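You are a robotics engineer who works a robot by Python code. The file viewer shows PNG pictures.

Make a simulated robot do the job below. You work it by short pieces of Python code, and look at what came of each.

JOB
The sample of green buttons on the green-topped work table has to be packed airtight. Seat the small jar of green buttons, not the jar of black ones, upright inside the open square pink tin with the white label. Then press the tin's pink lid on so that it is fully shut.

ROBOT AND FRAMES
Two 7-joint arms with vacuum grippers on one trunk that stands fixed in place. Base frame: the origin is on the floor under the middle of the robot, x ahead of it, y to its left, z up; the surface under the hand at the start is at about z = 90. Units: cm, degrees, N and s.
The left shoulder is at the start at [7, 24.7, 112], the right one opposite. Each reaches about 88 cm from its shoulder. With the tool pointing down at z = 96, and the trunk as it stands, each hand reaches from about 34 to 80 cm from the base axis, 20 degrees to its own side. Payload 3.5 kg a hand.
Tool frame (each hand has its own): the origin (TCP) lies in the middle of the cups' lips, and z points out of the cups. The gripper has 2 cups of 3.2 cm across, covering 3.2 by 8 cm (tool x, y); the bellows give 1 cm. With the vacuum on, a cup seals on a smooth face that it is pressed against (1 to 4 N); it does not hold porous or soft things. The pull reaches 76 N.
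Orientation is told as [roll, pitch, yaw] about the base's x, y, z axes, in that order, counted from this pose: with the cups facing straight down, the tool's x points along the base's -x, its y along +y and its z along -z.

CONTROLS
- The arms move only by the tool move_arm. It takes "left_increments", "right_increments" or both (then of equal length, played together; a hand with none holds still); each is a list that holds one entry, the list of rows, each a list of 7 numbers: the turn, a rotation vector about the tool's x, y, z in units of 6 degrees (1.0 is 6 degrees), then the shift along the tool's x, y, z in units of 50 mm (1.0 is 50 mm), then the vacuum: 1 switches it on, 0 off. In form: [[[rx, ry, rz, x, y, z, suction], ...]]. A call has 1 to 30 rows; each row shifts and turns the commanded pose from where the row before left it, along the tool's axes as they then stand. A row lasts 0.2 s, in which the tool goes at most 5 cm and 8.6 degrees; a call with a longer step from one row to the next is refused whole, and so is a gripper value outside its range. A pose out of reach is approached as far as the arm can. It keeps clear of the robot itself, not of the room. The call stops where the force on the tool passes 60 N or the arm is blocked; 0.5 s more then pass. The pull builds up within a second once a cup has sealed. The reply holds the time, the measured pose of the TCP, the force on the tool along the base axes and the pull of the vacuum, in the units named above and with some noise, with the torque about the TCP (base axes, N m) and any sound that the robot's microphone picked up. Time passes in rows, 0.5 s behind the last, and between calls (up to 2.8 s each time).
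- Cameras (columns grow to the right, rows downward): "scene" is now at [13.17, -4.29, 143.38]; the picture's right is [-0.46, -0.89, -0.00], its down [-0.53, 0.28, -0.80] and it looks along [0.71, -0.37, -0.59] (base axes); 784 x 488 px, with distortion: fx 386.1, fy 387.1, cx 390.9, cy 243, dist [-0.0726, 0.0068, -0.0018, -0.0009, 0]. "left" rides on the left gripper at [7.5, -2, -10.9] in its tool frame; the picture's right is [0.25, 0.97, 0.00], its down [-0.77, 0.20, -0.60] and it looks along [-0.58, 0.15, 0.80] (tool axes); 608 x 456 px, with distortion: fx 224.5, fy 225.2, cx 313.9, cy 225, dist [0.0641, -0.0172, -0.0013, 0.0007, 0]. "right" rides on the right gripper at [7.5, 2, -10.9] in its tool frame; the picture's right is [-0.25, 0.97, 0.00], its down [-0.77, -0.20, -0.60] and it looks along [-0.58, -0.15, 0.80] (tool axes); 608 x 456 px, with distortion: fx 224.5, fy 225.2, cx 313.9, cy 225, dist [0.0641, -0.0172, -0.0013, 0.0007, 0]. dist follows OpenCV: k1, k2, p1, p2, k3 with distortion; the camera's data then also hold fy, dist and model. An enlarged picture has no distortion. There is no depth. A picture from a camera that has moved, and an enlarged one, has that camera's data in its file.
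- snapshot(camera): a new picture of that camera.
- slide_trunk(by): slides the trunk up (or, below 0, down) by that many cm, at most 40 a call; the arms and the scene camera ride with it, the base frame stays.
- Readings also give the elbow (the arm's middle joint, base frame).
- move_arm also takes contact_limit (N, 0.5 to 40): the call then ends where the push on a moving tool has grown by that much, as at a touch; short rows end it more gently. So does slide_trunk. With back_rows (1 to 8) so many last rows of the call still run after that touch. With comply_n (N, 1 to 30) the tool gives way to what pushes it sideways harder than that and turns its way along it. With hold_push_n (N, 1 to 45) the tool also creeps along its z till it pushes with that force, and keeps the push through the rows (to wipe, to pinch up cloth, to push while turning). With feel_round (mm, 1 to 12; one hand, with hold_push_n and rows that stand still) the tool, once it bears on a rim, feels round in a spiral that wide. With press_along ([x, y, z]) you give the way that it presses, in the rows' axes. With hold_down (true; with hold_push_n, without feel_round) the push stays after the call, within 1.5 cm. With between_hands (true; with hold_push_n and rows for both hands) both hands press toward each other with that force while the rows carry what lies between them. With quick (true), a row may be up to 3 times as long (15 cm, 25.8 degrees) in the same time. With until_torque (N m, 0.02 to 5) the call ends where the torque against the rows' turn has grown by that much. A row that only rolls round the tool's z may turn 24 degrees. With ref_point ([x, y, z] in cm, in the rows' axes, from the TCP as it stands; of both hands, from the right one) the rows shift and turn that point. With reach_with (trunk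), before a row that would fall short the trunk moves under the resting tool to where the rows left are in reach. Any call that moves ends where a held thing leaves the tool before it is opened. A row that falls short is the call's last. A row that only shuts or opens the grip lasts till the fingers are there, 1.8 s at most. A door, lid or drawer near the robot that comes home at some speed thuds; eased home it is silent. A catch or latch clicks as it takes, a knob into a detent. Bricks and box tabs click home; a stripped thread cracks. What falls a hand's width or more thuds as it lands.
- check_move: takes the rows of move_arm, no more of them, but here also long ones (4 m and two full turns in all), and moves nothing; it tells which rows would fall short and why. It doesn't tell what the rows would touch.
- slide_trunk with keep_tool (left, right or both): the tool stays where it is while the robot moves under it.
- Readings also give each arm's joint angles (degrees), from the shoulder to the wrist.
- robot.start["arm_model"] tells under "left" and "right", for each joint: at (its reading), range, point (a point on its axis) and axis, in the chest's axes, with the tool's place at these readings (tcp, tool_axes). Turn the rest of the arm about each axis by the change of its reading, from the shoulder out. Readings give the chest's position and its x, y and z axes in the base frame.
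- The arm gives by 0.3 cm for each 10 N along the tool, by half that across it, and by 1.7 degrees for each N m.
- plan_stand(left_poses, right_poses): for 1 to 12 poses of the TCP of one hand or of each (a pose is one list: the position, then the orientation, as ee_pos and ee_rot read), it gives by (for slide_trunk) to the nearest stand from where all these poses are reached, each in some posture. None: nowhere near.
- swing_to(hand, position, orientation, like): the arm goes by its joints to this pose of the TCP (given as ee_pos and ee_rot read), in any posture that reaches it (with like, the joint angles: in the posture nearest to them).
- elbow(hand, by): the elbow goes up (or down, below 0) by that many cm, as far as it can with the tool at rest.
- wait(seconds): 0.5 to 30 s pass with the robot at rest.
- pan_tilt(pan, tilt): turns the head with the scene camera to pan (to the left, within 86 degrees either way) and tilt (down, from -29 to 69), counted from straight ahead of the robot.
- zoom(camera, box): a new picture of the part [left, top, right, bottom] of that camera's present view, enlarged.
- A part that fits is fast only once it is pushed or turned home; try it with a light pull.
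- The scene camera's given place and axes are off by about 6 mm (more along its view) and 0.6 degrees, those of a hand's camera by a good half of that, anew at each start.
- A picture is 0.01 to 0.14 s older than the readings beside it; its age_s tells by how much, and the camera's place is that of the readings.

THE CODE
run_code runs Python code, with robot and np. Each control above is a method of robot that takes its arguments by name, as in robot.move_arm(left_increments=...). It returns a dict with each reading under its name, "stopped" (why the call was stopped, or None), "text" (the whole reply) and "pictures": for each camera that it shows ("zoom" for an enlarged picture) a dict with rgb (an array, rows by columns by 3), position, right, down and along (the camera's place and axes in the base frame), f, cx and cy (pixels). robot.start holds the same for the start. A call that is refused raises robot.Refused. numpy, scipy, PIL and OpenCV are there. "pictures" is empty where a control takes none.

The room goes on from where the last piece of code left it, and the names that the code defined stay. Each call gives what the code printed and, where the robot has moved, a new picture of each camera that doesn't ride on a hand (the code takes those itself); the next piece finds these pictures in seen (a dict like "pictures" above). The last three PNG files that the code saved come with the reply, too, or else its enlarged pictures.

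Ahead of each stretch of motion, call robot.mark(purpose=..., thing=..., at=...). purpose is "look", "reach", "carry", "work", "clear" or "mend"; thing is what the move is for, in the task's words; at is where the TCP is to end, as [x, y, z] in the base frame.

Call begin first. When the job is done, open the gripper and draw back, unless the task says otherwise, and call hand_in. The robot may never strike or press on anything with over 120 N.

Request:
begin()

```text
The code runs in /workdir/runs/start0.
clock: 0.0
left_ee_pos: [50.56, -4.92, 120.31]
left_ee_rot: [0.1, 0.0, 0.0]
left_contact_force: [0.7, -0.2, 0.0]
left_wrist_torque: [0.01, 0.0, 0.04]
left_pull: 0.1
left_joint angles: [153.0, -15.5, 42.8, 67.8, 45.0, -79.1, 0.1]
left_elbow: [24.58, 13.18, 141.12]
right_ee_pos: [41.53, -48.03, 115.27]
right_ee_rot: [0.0, -0.1, 0.0]
right_contact_force: [0.6, -0.2, -0.5]
right_wrist_torque: [-0.01, 0.03, -0.05]
right_pull: 0.1
right_joint angles: [161.6, -1.6, -50.2, 103.3, -33.1, -61.9, -18.6]
right_elbow: [20.44, -26.14, 145.28]
trunk travel left (down, up): [-61.6, 22.4]
chest position: [-0.09, -0.1, 111.95]
chest axes: [[1.0, 0.0004, -0.0001], [-0.0004, 1.0, 0.0002], [0.0001, -0.0002, 1.0]]
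head pan, tilt: [-27.6, 36.5]
at 0 s; pictures: scene
```

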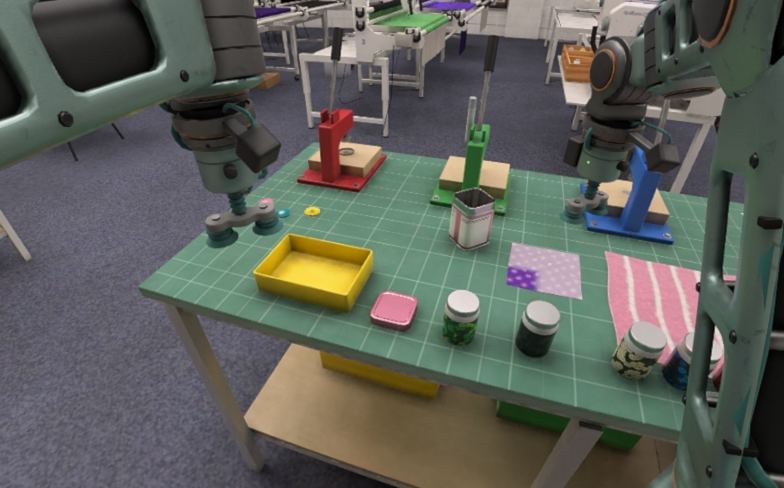

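```python
print(robot.start.keys())
print(robot.start['arm_model'])
p=robot.start['pictures']['scene']
print({k:v for k,v in p.items() if k!='rgb'})
z1=robot.zoom(camera='scene',box=[350,270,510,370])
z2=robot.zoom(camera='scene',box=[410,175,540,256])
z3=robot.zoom(camera='scene',box=[490,270,750,420])
print({k:v for k,v in z1['pictures']['zoom'].items() if k!='rgb'})
```

```text
dict_keys(['stopped', 'text', 'clock', 'left_ee_pos', 'left_ee_rot', 'left_contact_force', 'left_wrist_torque', 'left_pull', 'left_joint angles', 'left_elbow', 'right_ee_pos', 'right_ee_rot', 'right_contact_force', 'right_wrist_torque', 'right_pull', 'right_joint angles', 'right_elbow', 'trunk travel left (down, up)', 'chest position', 'chest axes', 'head pan, tilt', 'pictures', 'arm_model'])
{'left': {'at': [153.04, -15.48, 42.8, 67.85, 44.97, -79.12, 0.05], 'range': [[-66.0, 170.0], [-23.0, 147.0], [-147.0, 147.0], [2.0, 144.0], [-84.0, 84.0], [-115.0, 115.0], [-172.0, 172.0]], 'point': [[6.99, 17.44, 0.01], [6.99, 24.69, 0.0], [11.67, 21.83, 9.21], [24.37, 13.13, 29.16], [42.74, -4.98, 28.79], [50.36, -4.98, 27.32], [50.36, -4.98, 21.82]], 'axis': [[0.0, -1.0, 0.0002], [-0.8914, 0.0001, 0.4532], [-0.4368, 0.2667, -0.8591], [0.6944, 0.7071, -0.1335], [0.1889, -0.0002, 0.982], [-0.0005, -1.0, -0.0001], [0.0002, -0.0001, 1.0]], 'slides': [False, False, False, False, False, False, False], 'tcp': [50.36, -4.98, 8.32], 'tool_axes': [[-1.0, -0.0005, 0.0002], [-0.0005, 1.0, 0.0001], [-0.0002, 0.0001, -1.0]]}, 'right': {'at': [161.65, -1.62, -50.2, 103.25, -33.09, -61.88, -18.6], 'range': [[-66.0, 170.0], [-23.0, 147.0], [-147.0, 147.0], [2.0, 144.0], [-84.0, 84.0], [-115.0, 115.0], [-172.0, 172.0]], 'point': [[6.99, -17.4, 0.01], [6.99, -24.65, 0.01], [10.36, -24.35, 10.18], [20.14, -26.02, 33.34],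 [34.99, -45.79, 26.01], [41.48, -47.99, 22.35], [41.48, -48.0, 16.85]], 'axis': [[0.0, -1.0, 0.0002], [0.9492, -0.0001, -0.3148], [0.3147, 0.0285, 0.9488], [0.7236, 0.6398, -0.2591], [-0.4471, 0.1484, -0.8821], [-0.3192, -0.9477, 0.0024], [-0.0005, -0.0023, -1.0]], 'slides': [False, False, False, False, False, False, False], 'tcp': [41.47, -48.03, 3.35], 'tool_axes': [[-1.0, 0.0002, 0.0005], [0.0002, 1.0, -0.0023], [-0.0005, -0.0023, -1.0]]}}
{'position': array([ 13.17,  -4.29, 143.38]), 'right': array([-4.635e-01, -8.861e-01, -1.000e-04]), 'down': array([-0.5268,  0.2756, -0.8041]), 'along': array([ 0.7125, -0.3727, -0.5945]), 'f': 386.1, 'cx': 390.9, 'cy': 243.0, 'fy': 387.1, 'dist': array([-0.0726,  0.0068, -0.0018, -0.0009,  0.    ]), 'model': 'radial', 'age_s': 0.031}
{'position': array([ 13.17,  -4.29, 143.38]), 'right': array([-4.635e-01, -8.861e-01, -1.000e-04]), 'down': array([-0.5268,  0.2756, -0.8041]), 'along': array([ 0.7125, -0.3727, -0.5945]), 'f': 1848.7, 'cx': 200.4, 'cy': -129.4, 'age_s': 0.031}
at 0 s; pictures: 002_zoom.png, 003_zoom.png, 004_zoom.png
```

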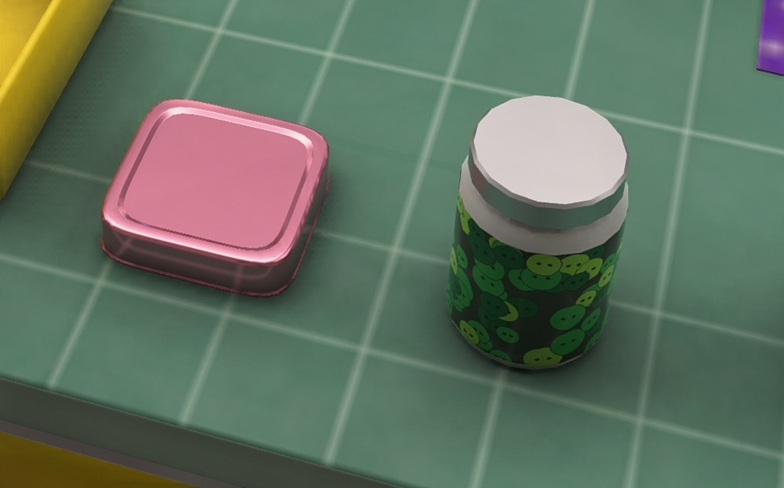

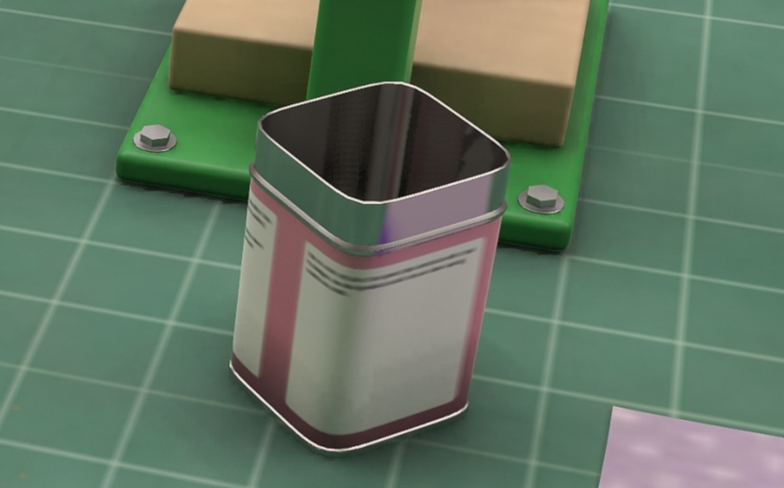

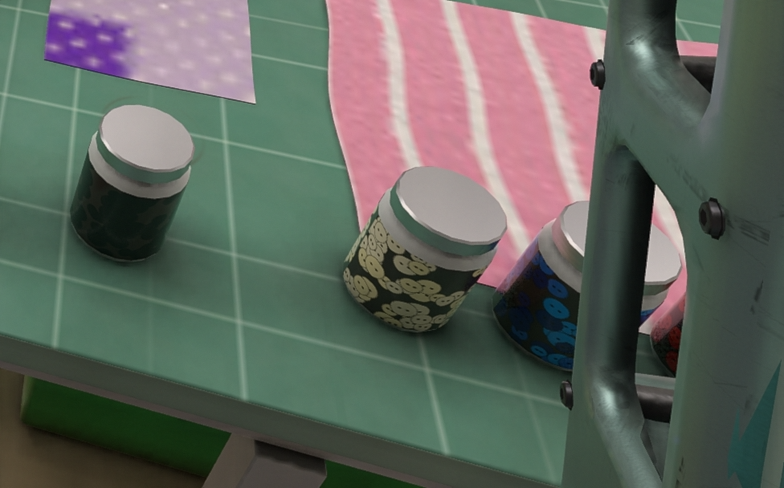

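```python
from PIL import Image
import cv2
sl=robot.snapshot(camera='left'); sr=robot.snapshot(camera='right')
L0=sl['pictures']['left']; R0=sr['pictures']['right']
Image.fromarray(L0['rgb']).resize((1216,912),Image.LANCZOS).save('l0.png'); Image.fromarray(R0['rgb']).resize((1216,912),Image.LANCZOS).save('r0.png')
for P in (L0,R0): print({k:v for k,v in P.items() if k!='rgb'})
def ray(P,u,v):
    fy=P.get('fy',P['f'])
    if 'dist' in P and P['dist'] is not None:
        K=np.array([[P['f'],0,P['cx']],[0,fy,P['cy']],[0,0,1]])
        x,y=cv2.undistortPointsIter(np.array([[[u,v]]],float),K,np.array(P['dist'],float),None,None,(3,100,1e-9))[0,0]
    else:
        x=(u-P['cx'])/P['f']; y=(v-P['cy'])/fy
    d=x*np.array(P['right'])+y*np.array(P['down'])+np.array(P['along'])
    return np.array(P['position'],float),d/np.linalg.norm(d)
def onz(P,u,v,z):
    o,d=ray(P,u,v); return o+d*(z-o[2])/d[2]
def proj(P,X):
    X=np.atleast_2d(np.array(X,float))-np.array(P['position'])
    c=np.stack([X@np.array(P['right']),X@np.array(P['down']),X@np.array(P['along'])],1)
    K=np.array([[P['f'],0,P['cx']],[0,P.get('fy',P['f']),P['cy']],[0,0,1]])
    dist=np.array(P['dist'],float) if 'dist' in P else np.zeros(5)
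    return cv2.projectPoints(c,np.zeros(3),np.zeros(3),K,dist)[0][:,0]
Z1=z1['pictures']['zoom'];Z2=z2['pictures']['zoom'];Z3=z3['pictures']['zoom']
for uv in [(231,365),(325,451),(467,407)]: print(onz(Z2,*uv,90))
for z in (98,99,100,101):
  print(z,[onz(Z2,*uv,z).round(1) for uv in [(259,122),(365,203),(509,158),(400,83)]])
for z in (96,97,98,99): print(onz(Z1,549,151,z), np.linalg.norm(onz(Z1,471,145,z)-onz(Z1,628,157,z)))
print(onz(Z1,527,369,90))
print([onz(Z1,*uv,91.5).round(1) for uv in [(160,100),(328,135),(285,265),(103,215)]])
```

```text
{'position': array([ 42.82,  -6.94, 131.16]), 'right': array([-2.529e-01,  9.675e-01, -7.000e-04]), 'down': array([0.7713, 0.2021, 0.6034]), 'along': array([ 0.584 ,  0.1521, -0.7974]), 'f': 224.5, 'cx': 313.9, 'cy': 225.0, 'fy': 225.2, 'dist': array([ 0.0641, -0.0172, -0.0013,  0.0007,  0.    ]), 'model': 'radial', 'age_s': 0.051}
{'position': array([ 34.02, -46.11, 126.08]), 'right': array([ 0.2521,  0.9677, -0.0024]), 'down': array([ 0.7721, -0.1996,  0.6034]), 'along': array([ 0.5835, -0.154 , -0.7974]), 'f': 224.5, 'cx': 313.9, 'cy': 225.0, 'fy': 225.2, 'dist': array([ 0.0641, -0.0172, -0.0013,  0.0007,  0.    ]), 'model': 'radial', 'age_s': 0.029}
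[ 73.32532244 -51.39975779  90.        ]
[ 66.95123043 -51.34449988  90.        ]
[ 66.67658197 -57.97485215  90.        ]
98 [array([ 77.7, -54.9,  98. ]), array([ 70.8, -54.9,  98. ]), array([ 70.9, -61.9,  98. ]), array([ 77.7, -62. ,  98. ])]
99 [array([ 76.3, -53.8,  99. ]), array([ 69.5, -53.8,  99. ]), array([ 69.6, -60.7,  99. ]), array([ 76.3, -60.7,  99. ])]
100 [array([ 74.9, -52.7, 100. ]), array([ 68.2, -52.7, 100. ]), array([ 68.3, -59.4, 100. ]), array([ 74.9, -59.4, 100. ])]
101 [array([ 73.5, -51.6, 101. ]), array([ 66.9, -51.5, 101. ]), array([ 67. , -58.1, 101. ]), array([ 73.5, -58.1, 101. ])]
[ 49.22332979 -37.22124044  96.        ] 5.557367852775125
[ 48.46238994 -36.52619527  97.        ] 5.440074314303731
[ 47.7014501  -35.83115009  98.        ] 5.32278077583232
[ 46.94051026 -35.13610491  99.        ] 5.205487237360911
[ 45.31735481 -34.2232551   90.        ]
[array([ 62.3, -28.1,  91.5]), array([ 57.4, -33.1,  91.5]), array([ 52.4, -28.3,  91.5]), array([ 57.7, -23.4,  91.5])]
at 0 s; pictures: l0.png, r0.png
```

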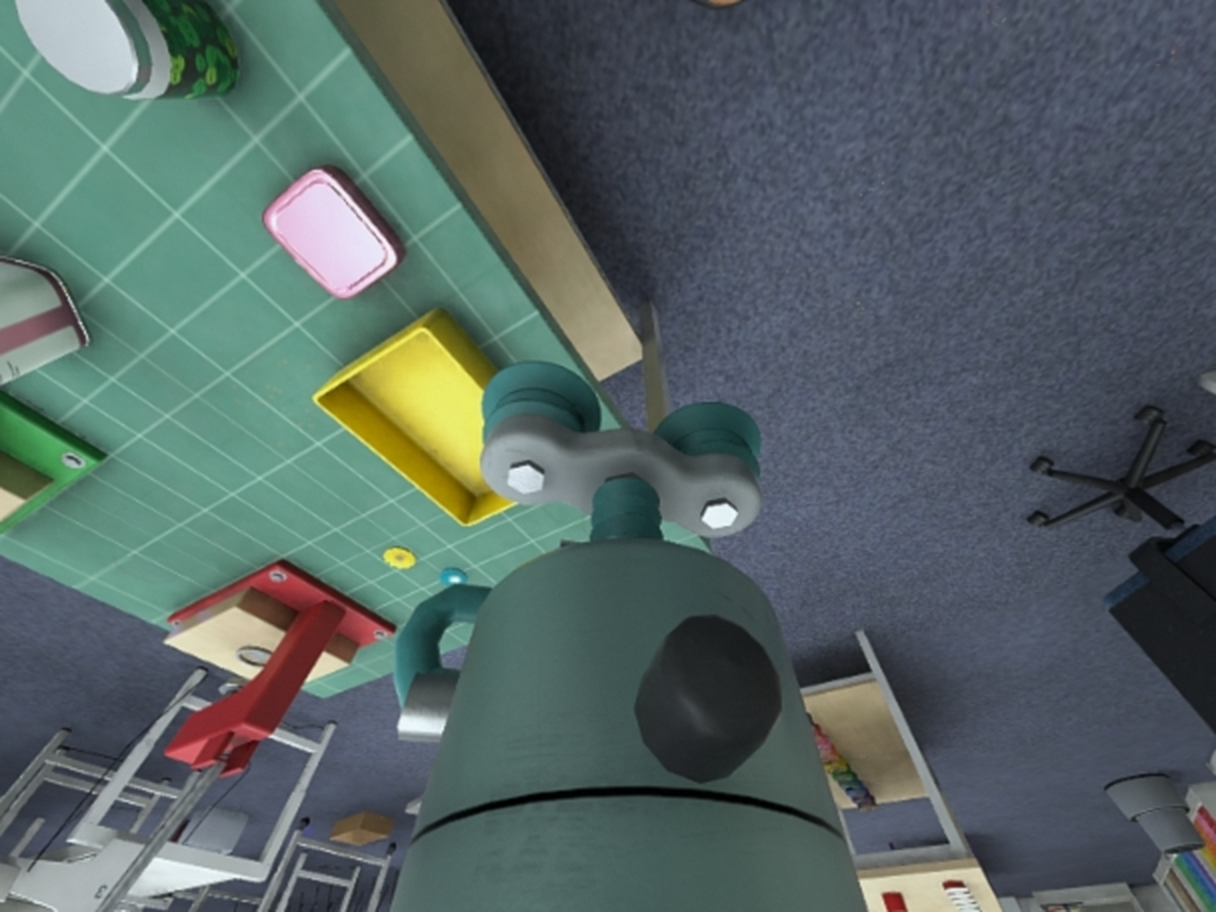

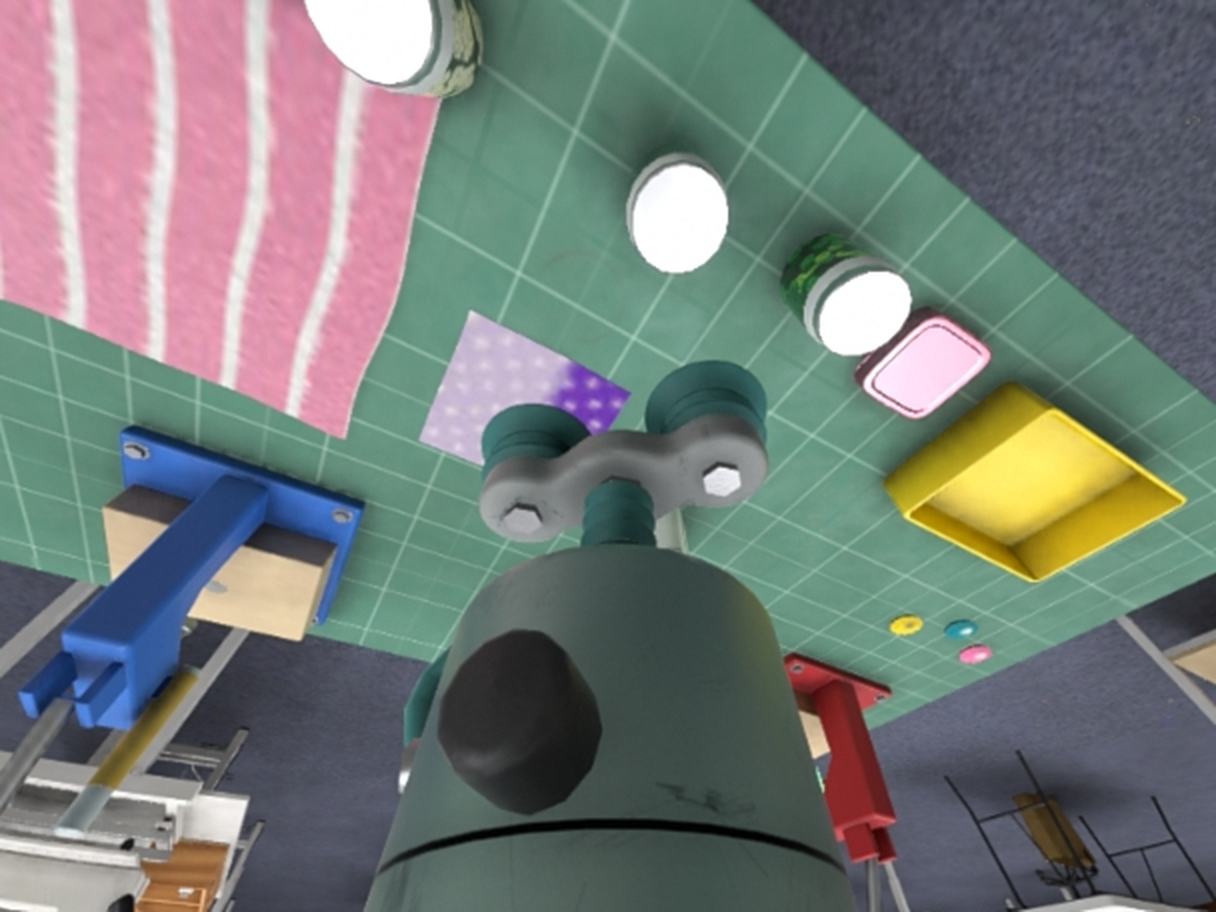

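```python
def zm(cam,cx,cy,w):
    W,H=(784,488) if cam=='scene' else (608,456)
    h=w*H/W
    b=[max(0,cx-w/2),max(0,cy-h/2)]; b+= [b[0]+w,b[1]+h]
    return robot.zoom(camera=cam,box=[int(round(x)) for x in b])['pictures']['zoom']
def sv(P,name,s=2):
    im=Image.fromarray(P['rgb']); im.resize((int(im.width*s),int(im.height*s)),Image.BICUBIC).save(name)
RZ1=zm('right',444,162,130)
LZ1=zm('left',166,116,110)
LZ2=zm('left',65,40,130)
sv(RZ1,'a.png');sv(LZ1,'b.png');sv(LZ2,'c.png')
for P in (RZ1,LZ1,LZ2): print(P['rgb'].shape,{k:v for k,v in P.items() if k!='rgb'})
```

```text
(454, 608, 3) {'position': array([ 34.02, -46.11, 126.08]), 'right': array([ 0.2521,  0.9677, -0.0024]), 'down': array([ 0.7721, -0.1996,  0.6034]), 'along': array([ 0.5835, -0.154 , -0.7974]), 'f': 1060.9, 'cx': -290.8, 'cy': 516.8, 'age_s': 0.029}
(454, 608, 3) {'position': array([ 42.82,  -6.94, 131.16]), 'right': array([-2.529e-01,  9.675e-01, -7.000e-04]), 'down': array([0.7713, 0.2021, 0.6034]), 'along': array([ 0.584 ,  0.1521, -0.7974]), 'f': 1278.2, 'cx': 1115.5, 'cy': 823.8, 'age_s': 0.051}
(454, 608, 3) {'position': array([ 42.82,  -6.94, 131.16]), 'right': array([-2.529e-01,  9.675e-01, -7.000e-04]), 'down': array([0.7713, 0.2021, 0.6034]), 'along': array([ 0.584 ,  0.1521, -0.7974]), 'f': 1083.4, 'cx': 1447.0, 'cy': 1028.6, 'age_s': 0.051}
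at 0 s; pictures: a.png, b.png, c.png
```

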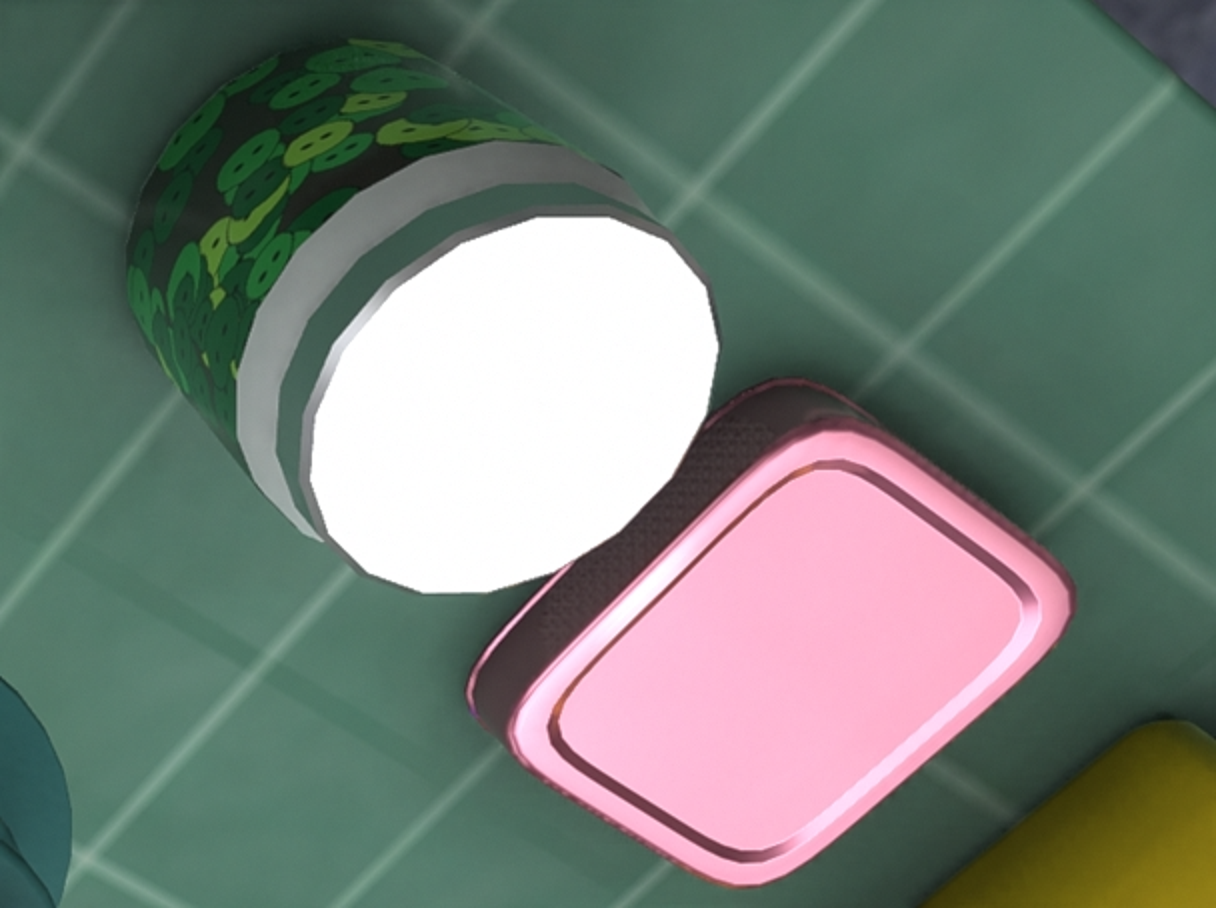

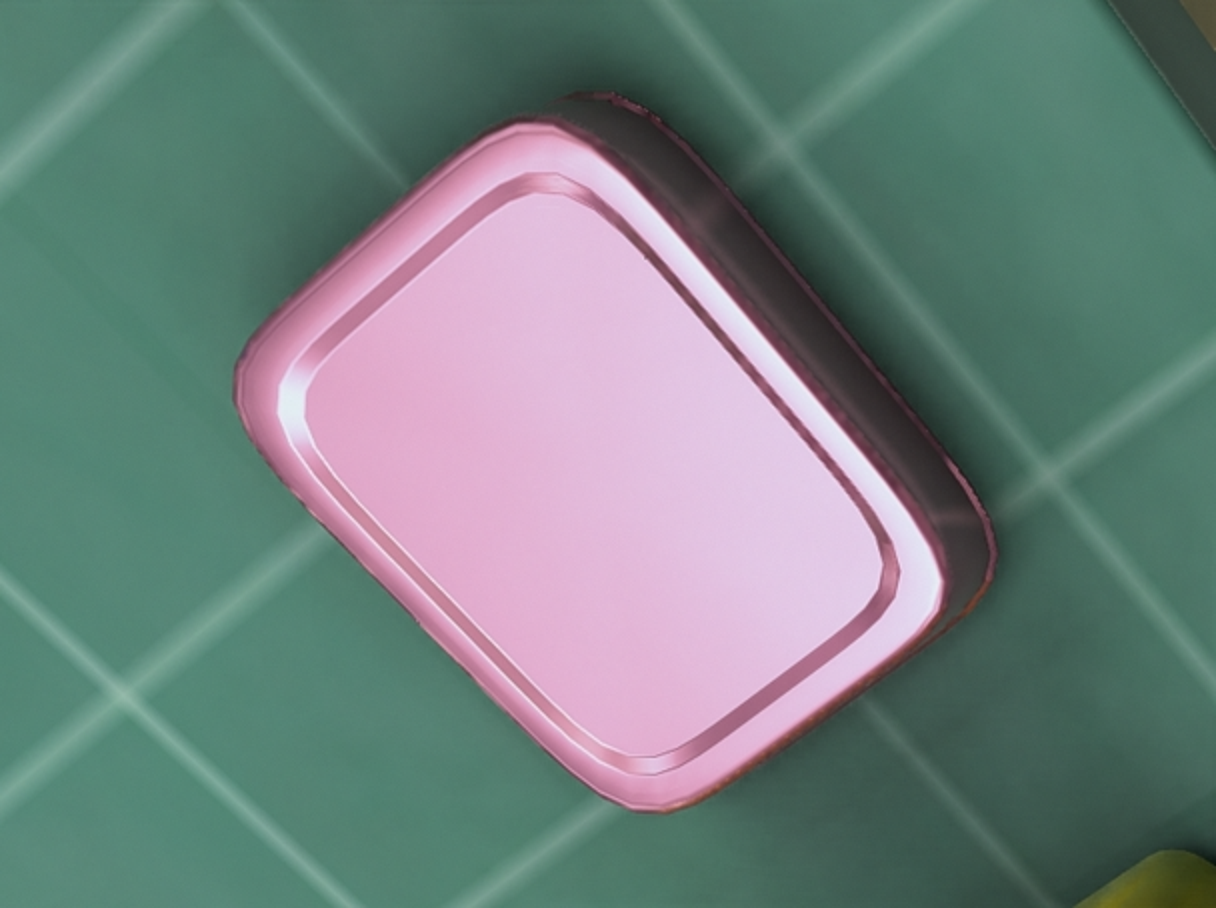

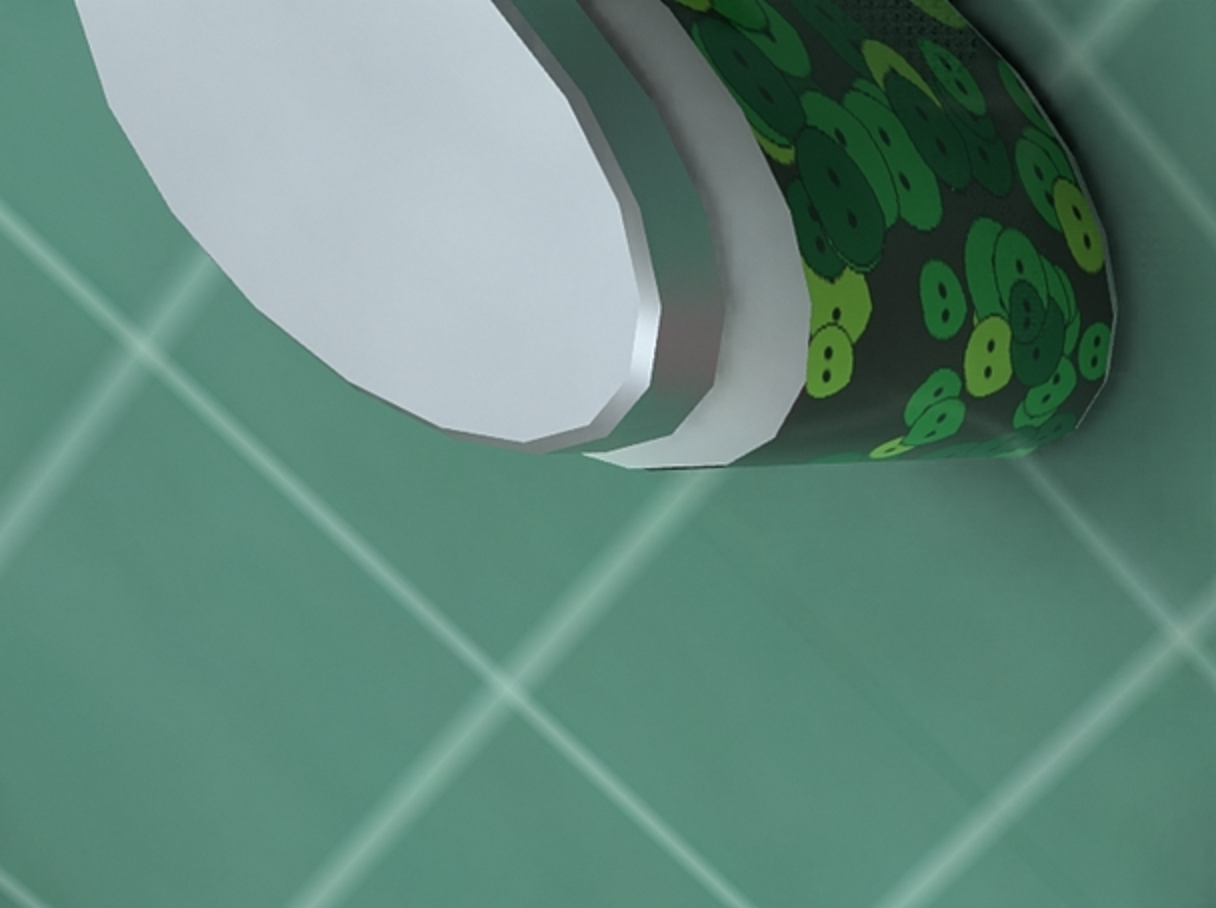

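```python
S0=robot.start['pictures']['scene']
def ortho(P,z,xr=(25,95),yr=(-85,-5),s=12):
    xs=np.arange(xr[1],xr[0],-1/s); ys=np.arange(yr[1],yr[0],-1/s)
    X,Y=np.meshgrid(xs,ys,indexing='ij')
    pts=np.stack([X.ravel(),Y.ravel(),np.full(X.size,z)],1)
    uv=fproj(P,pts).reshape(X.shape+(2,)).astype(np.float32)
    return cv2.remap(P['rgb'],uv[...,0],uv[...,1],cv2.INTER_CUBIC)
def fproj(P,X):
    X=np.atleast_2d(np.array(X,float))-np.array(P['position'])
    z=X@np.array(P['along']); x=X@np.array(P['right'])/z; y=X@np.array(P['down'])/z
    if 'dist' in P:
        k1,k2,p1,p2,k3=P['dist']; r2=x*x+y*y; g=1+k1*r2+k2*r2*r2
        bad=(r2>3.6)|(z<0)
        x,y=x*g+2*p1*x*y+p2*(r2+2*x*x), y*g+p1*(r2+2*y*y)+2*p2*x*y
        x=np.where(bad,-100,x)
    return np.stack([x*P['f']+P['cx'],y*P.get('fy',P['f'])+P['cy']],1)
for P,n in ((S0,'a'),(R0,'b'),(L0,'c')): Image.fromarray(ortho(P,90)).save(n+'.png')
def tri(*obs):
    A=np.zeros((3,3));b=np.zeros(3);rs=[ray(*o) for o in obs]
    for o,d in rs:
        M=np.eye(3)-np.outer(d,d);A+=M;b+=M@o
    X=np.linalg.solve(A,b)
    return X,[np.linalg.norm(np.cross(X-o,d)) for o,d in rs]
for uv in [(692,194),(902,354),(1083,490),(20,152),(88,860)]: print('R',onz(RZ1,uv[0]/2,uv[1]/2,90))
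for uv in [(783,147),(1047,472),(122,693)]: print('L',onz(LZ1,uv[0]/2,uv[1]/2,90))
for uv in [(365,349),(226,318),(451,82),(657,314),(688,131)]: print('S',onz(Z1,*uv,90))
```

```text
R [ 48.94777116 -28.52079822  90.        ]
R [ 52.65271109 -24.78350002  90.        ]
R [ 56.08953878 -21.28486929  90.        ]
R [ 45.51609132 -39.11590325  90.        ]
R [ 59.5577629  -38.97005793  90.        ]
L [ 52.63438265 -25.33707629  90.        ]
L [ 56.0899481  -21.83790831  90.        ]
L [ 63.14039723 -35.99539712  90.        ]
S [ 48.74655118 -29.58197416  90.        ]
S [ 52.30982729 -25.82011238  90.        ]
S [ 59.00466841 -40.16112174  90.        ]
S [ 45.14666317 -39.91256331  90.        ]
S [ 52.08929388 -47.09663124  90.        ]
at 0 s; pictures: a.png, b.png, c.png
```

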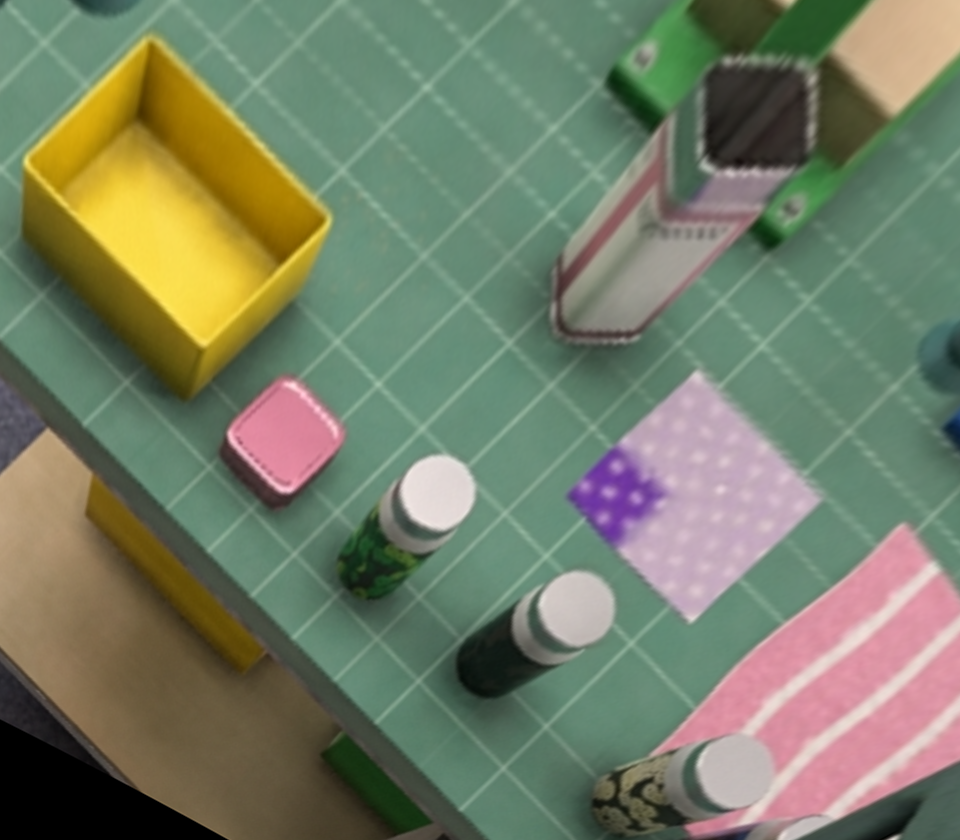

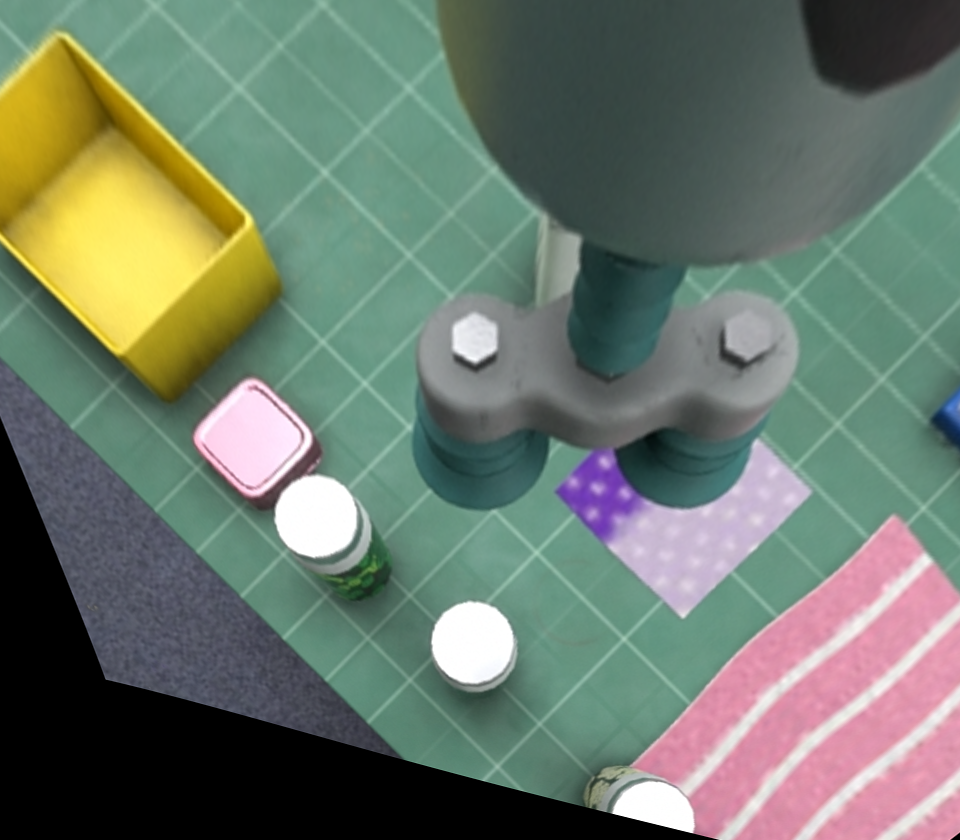

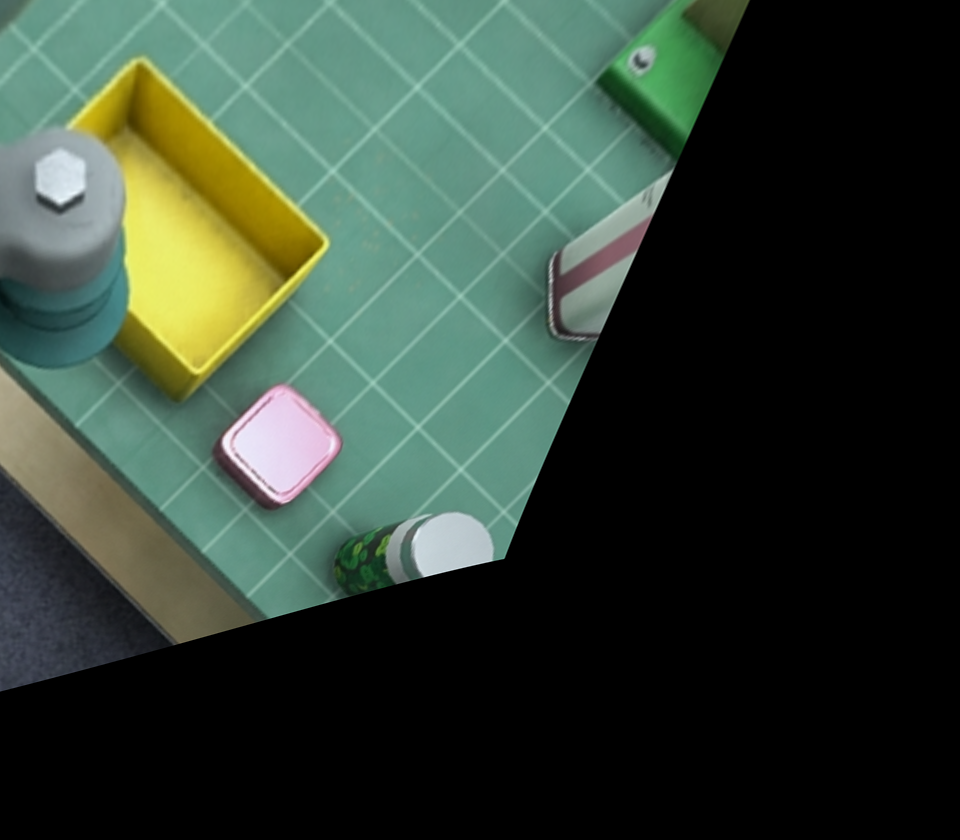

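```python
from scipy import ndimage as ndi
from scipy.optimize import least_squares
from scipy.spatial.transform import Rotation as Rot
def crossings(P,z=90,xr=(25,95),yr=(-85,-5),s=12,dbg=None,thr=5):
    im=ortho(P,z,xr,yr,s).astype(float); g=im[...,0]*0.6+im[...,1]*0.4
    green=((im[...,1]>im[...,0]+8)&(im[...,1]>im[...,2]+5)&(im[...,2]>im[...,0]-3)&(im[...,0]>45)&(im[...,1]<im[...,0]+70))
    n=int(1.3*s); yy,xx=np.mgrid[-n:n+1,-n:n+1]/s
    rs=[]
    for a in (np.radians(45),np.radians(135)):
        u=xx*np.cos(a)+yy*np.sin(a); v=-xx*np.sin(a)+yy*np.cos(a); sg=0.2
        k=(1-v*v/sg**2)*np.exp(-v*v/2/sg**2)*np.exp(-u*u/2/0.7**2); k-=k.mean(); k/=k[k>0].sum()
        rs.append(cv2.filter2D(g,-1,k))
    m=np.minimum(*rs); sm=rs[0]+rs[1]
    ok=ndi.uniform_filter(green.astype(float),int(2*s))>0.97
    pk=(sm==ndi.maximum_filter(sm,2*s))&(m>thr)&ok
    out=[]
    for i,j in zip(*np.nonzero(pk)):
        if min(i,j)<n or i>g.shape[0]-n or j>g.shape[1]-n: continue
        w=sm[i-1:i+2,j-1:j+2]
        gr=np.array([w[2,1]-w[0,1],w[1,2]-w[1,0]])/2
        H=np.array([[w[2,1]+w[0,1]-2*w[1,1],(w[2,2]+w[0,0]-w[0,2]-w[2,0])/4],[0,w[1,2]+w[1,0]-2*w[1,1]]]);H[1,0]=H[0,1]
        d=-np.linalg.solve(H,gr)
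        out.append([xr[1]-(i+d[0])/s,yr[1]-(j+d[1])/s,z])
    out=np.array(out)
    if dbg:
        im=im.astype(np.uint8).copy()
        for o in out: cv2.circle(im,(int((yr[1]-o[1])*s),int((xr[1]-o[0])*s)),5,(255,0,0),1)
        Image.fromarray(im).save(dbg)
    return out,fproj(P,out)
CR={n:crossings(P,dbg='a.png' if n=='S' else None) for n,P in (('S',S0),('R',R0),('L',L0))}
print({n:len(c[0]) for n,c in CR.items()})
RG=zm('right',312,228,170); sv(RG,'b.png')
LG=zm('left',312,228,170); sv(LG,'c.png')
```

```text
{'S': 42, 'R': 27, 'L': 31}
at 0 s; pictures: a.png, b.png, c.png
```

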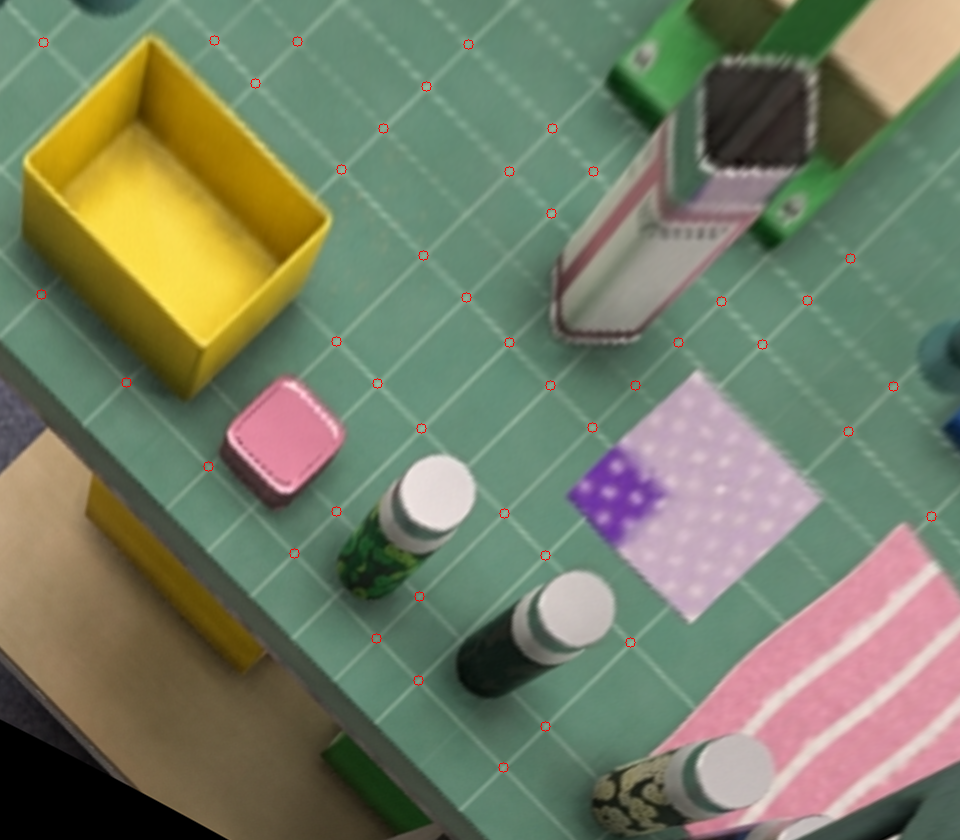

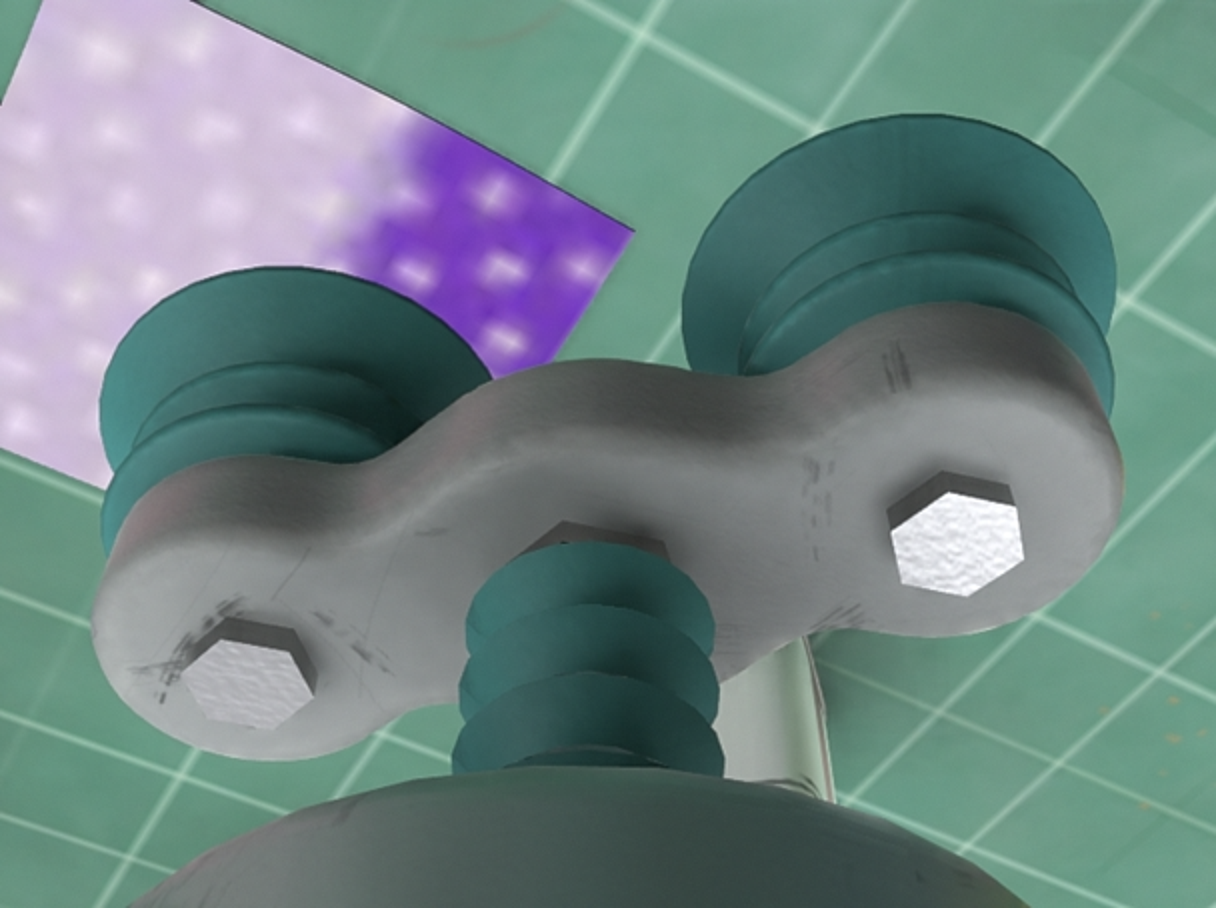

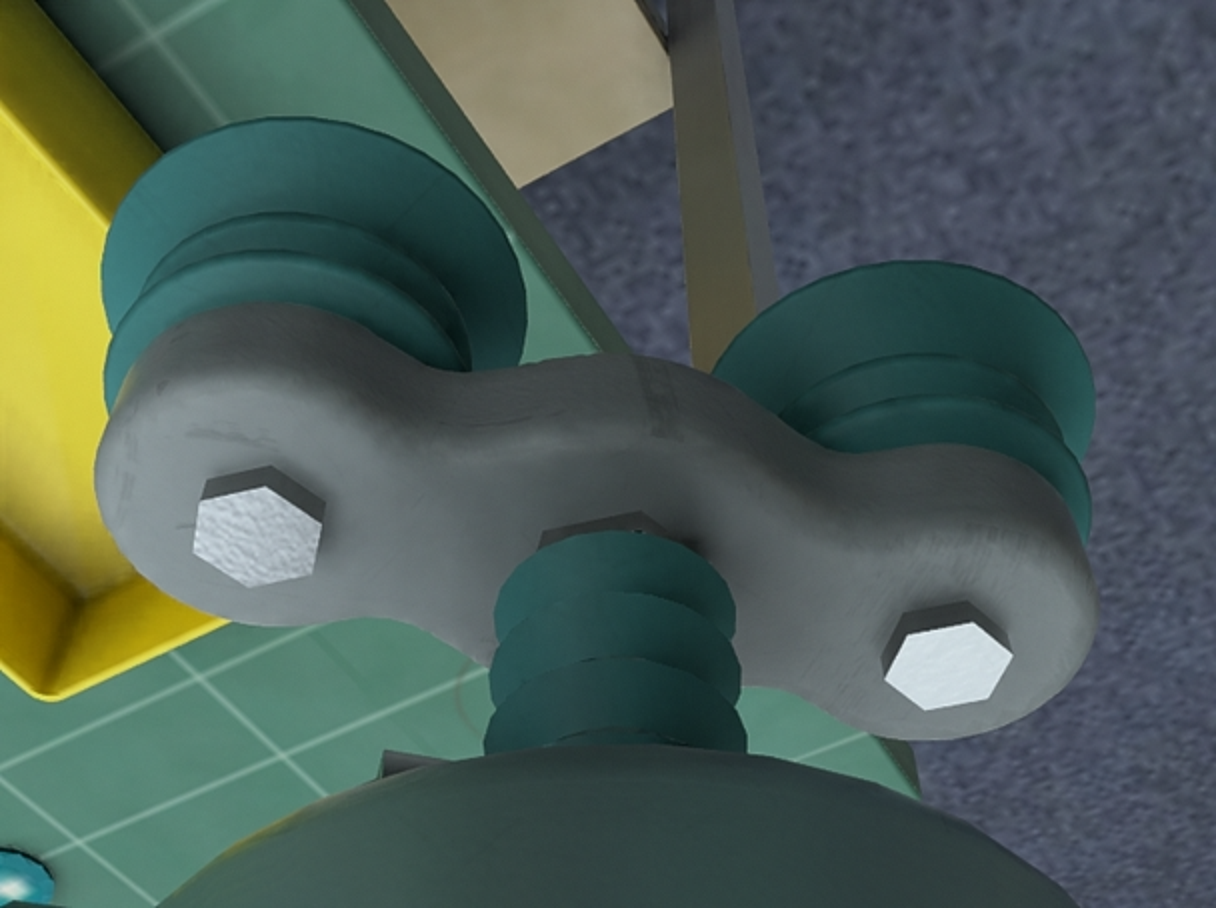

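```python
R_BASE=np.diag([-1.,1,-1])
def Rt(rot): return Rot.from_euler('xyz',rot,degrees=True).as_matrix()@R_BASE
def corr(P,e):
    Q=dict(P); A=np.stack([P['right'],P['down'],P['along']],1)
    Q['position']=np.array(P['position'])+A@e[3:6]
    B=A@Rot.from_rotvec(np.radians(e[:3])).as_matrix()
    Q['right'],Q['down'],Q['along']=B.T
    return Q
def toolcam(P,side):
    sg=1 if side=='right' else -1
    # nominal mount in the tool frame
    pos=np.array([7.5,2*sg,-10.85]); al=np.array([-0.5837,-0.1530*sg,0.7974]); al/=np.linalg.norm(al)
    r=np.array([-0.2525*sg,0.9676,0]); r-=al*(r@al); r/=np.linalg.norm(r); d=np.cross(al,r)
    Q=dict(P); Q.update(position=pos,right=r,down=d,along=al); return Q
for s_,rd,P in (('right',sr,R0),('left',sl,L0)):
    Rr=Rt(rd[s_+'_ee_rot']); print(rd[s_+'_ee_pos'],rd[s_+'_ee_rot'],Rr.T@(P['position']-rd[s_+'_ee_pos']),Rr.T@P['along'],Rr.T@P['right'])
h=lambda L:[((u+.5)/2-.5,(v+.5)/2-.5) for u,v in L]
cupobs={'R':(toolcam(RG,'right'),{2.4:h([(686,355),(682,310),(700,245),(750,176),(815,133),(920,113),(1000,126),(1060,161),(1104,218),(1116,270)]),
   -2.4:h([(104,448),(99,405),(118,350),(170,298),(230,273),(300,266),(380,285),(440,321),(488,372)])},{2.4:h([(958,543)])[0],-2.4:h([(248,685)])[0]}),
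 'L':(toolcam(LG,'left'),{-2.4:h([(105,315),(102,265),(122,200),(165,152),(230,123),(300,117),(380,134),(450,173),(505,234),(527,310),(523,355)]),
   2.4:h([(716,370),(755,323),(820,282),(915,260),(1000,277),(1060,320),(1095,395),(1091,445)])},{-2.4:h([(258,536)])[0],2.4:h([(949,666)])[0]})}
for n,(P,c,b) in cupobs.items():
    for y,pts in c.items():
        X=np.array([onz(P,u,v,0)[:2] for u,v in pts])
        r=least_squares(lambda p:np.linalg.norm(X-p[:2],axis=1)-p[2],[0,y,1.6]); print(n,y,r.x.round(2),r.fun.std().round(3))
    for z in (-2.5,-3,-3.5): print(z,[onz(P,*b[y],z).round(2) for y in b])
ST=zm('scene',472,217,131); sv(ST,'a.png')
LT=zm('left',0,160,110); sv(LT,'b.png')
SJ=zm('scene',461,317,131); sv(SJ,'c.png')
```

```text
Traceback (most recent call last):
  File "code6", line 16, in <module>
    Rr=Rt(rd[s_+'_ee_rot']); print(rd[s_+'_ee_pos'],rd[s_+'_ee_rot'],Rr.T@(P['position']-rd[s_+'_ee_pos']),Rr.T@P['along'],Rr.T@P['right'])
          ~~^^^^^^^^^^^^^^
KeyError: 'right_ee_rot'
at 0 s; pictures: none, as the robot has not moved
```

```python
for s_,rd,P in (('right',robot.start,R0),('left',robot.start,L0)):
    Rr=Rt(rd[s_+'_ee_rot']); print(rd[s_+'_ee_pos'],rd[s_+'_ee_rot'],Rr.T@(P['position']-rd[s_+'_ee_pos']),Rr.T@P['along'],Rr.T@P['right'])
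h=lambda L:[((u+.5)/2-.5,(v+.5)/2-.5) for u,v in L]
cupobs={'R':(toolcam(RG,'right'),{2.4:h([(686,355),(682,310),(700,245),(750,176),(815,133),(920,113),(1000,126),(1060,161),(1104,218),(1116,270)]),
   -2.4:h([(104,448),(99,405),(118,350),(170,298),(230,273),(300,266),(380,285),(440,321),(488,372)])},{2.4:h([(958,543)])[0],-2.4:h([(248,685)])[0]}),
 'L':(toolcam(LG,'left'),{-2.4:h([(105,315),(102,265),(122,200),(165,152),(230,123),(300,117),(380,134),(450,173),(505,234),(527,310),(523,355)]),
   2.4:h([(716,370),(755,323),(820,282),(915,260),(1000,277),(1060,320),(1095,395),(1091,445)])},{-2.4:h([(258,536)])[0],2.4:h([(949,666)])[0]})}
for n,(P,c,b) in cupobs.items():
    for y,pts in c.items():
        X=np.array([onz(P,u,v,0)[:2] for u,v in pts])
        r=least_squares(lambda p:np.linalg.norm(X-p[:2],axis=1)-p[2],[0,y,1.6]); print(n,y,r.x.round(2),r.fun.std().round(3))
    for z in (-2.5,-3,-3.5): print(z,[onz(P,*b[y],z).round(2) for y in b])
ST=zm('scene',472,217,131); sv(ST,'a.png')
LT=zm('left',0,160,110); sv(LT,'b.png')
SJ=zm('scene',461,317,131); sv(SJ,'c.png')
```

```text
[41.53, -48.03, 115.27] [0.0, -0.1, 0.0] [  7.49112156   1.92       -10.82309095] [-0.58210739 -0.154       0.79841718] [-0.25209543  0.9677      0.00283999]
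[50.56, -4.92, 120.31] [0.1, 0.0, 0.0] [  7.74        -2.00106011 -10.85350904] [-0.584       0.15070804  0.79766425] [0.2529    0.9674973 0.0023886]
R 2.4 [0.2  2.36 1.72] 0.009
R -2.4 [ 0.13 -2.7   1.74] 0.011
-2.5 [array([-0.11,  2.39, -2.5 ]), array([-0.17, -2.87, -2.5 ])]
-3 [array([ 0.35,  2.37, -3.  ]), array([ 0.29, -2.58, -3.  ])]
-3.5 [array([ 0.8 ,  2.35, -3.5 ]), array([ 0.75, -2.29, -3.5 ])]
L -2.4 [ 0.13 -2.6   1.69] 0.007
L 2.4 [0.15 2.32 1.67] 0.011
-2.5 [array([-0.1 , -2.59, -2.5 ]), array([-0.08,  2.46, -2.5 ])]
-3 [array([ 0.36, -2.55, -3.  ]), array([ 0.38,  2.19, -3.  ])]
-3.5 [array([ 0.81, -2.52, -3.5 ]), array([ 0.83,  1.92, -3.5 ])]
at 0 s; pictures: a.png, b.png, c.png
```

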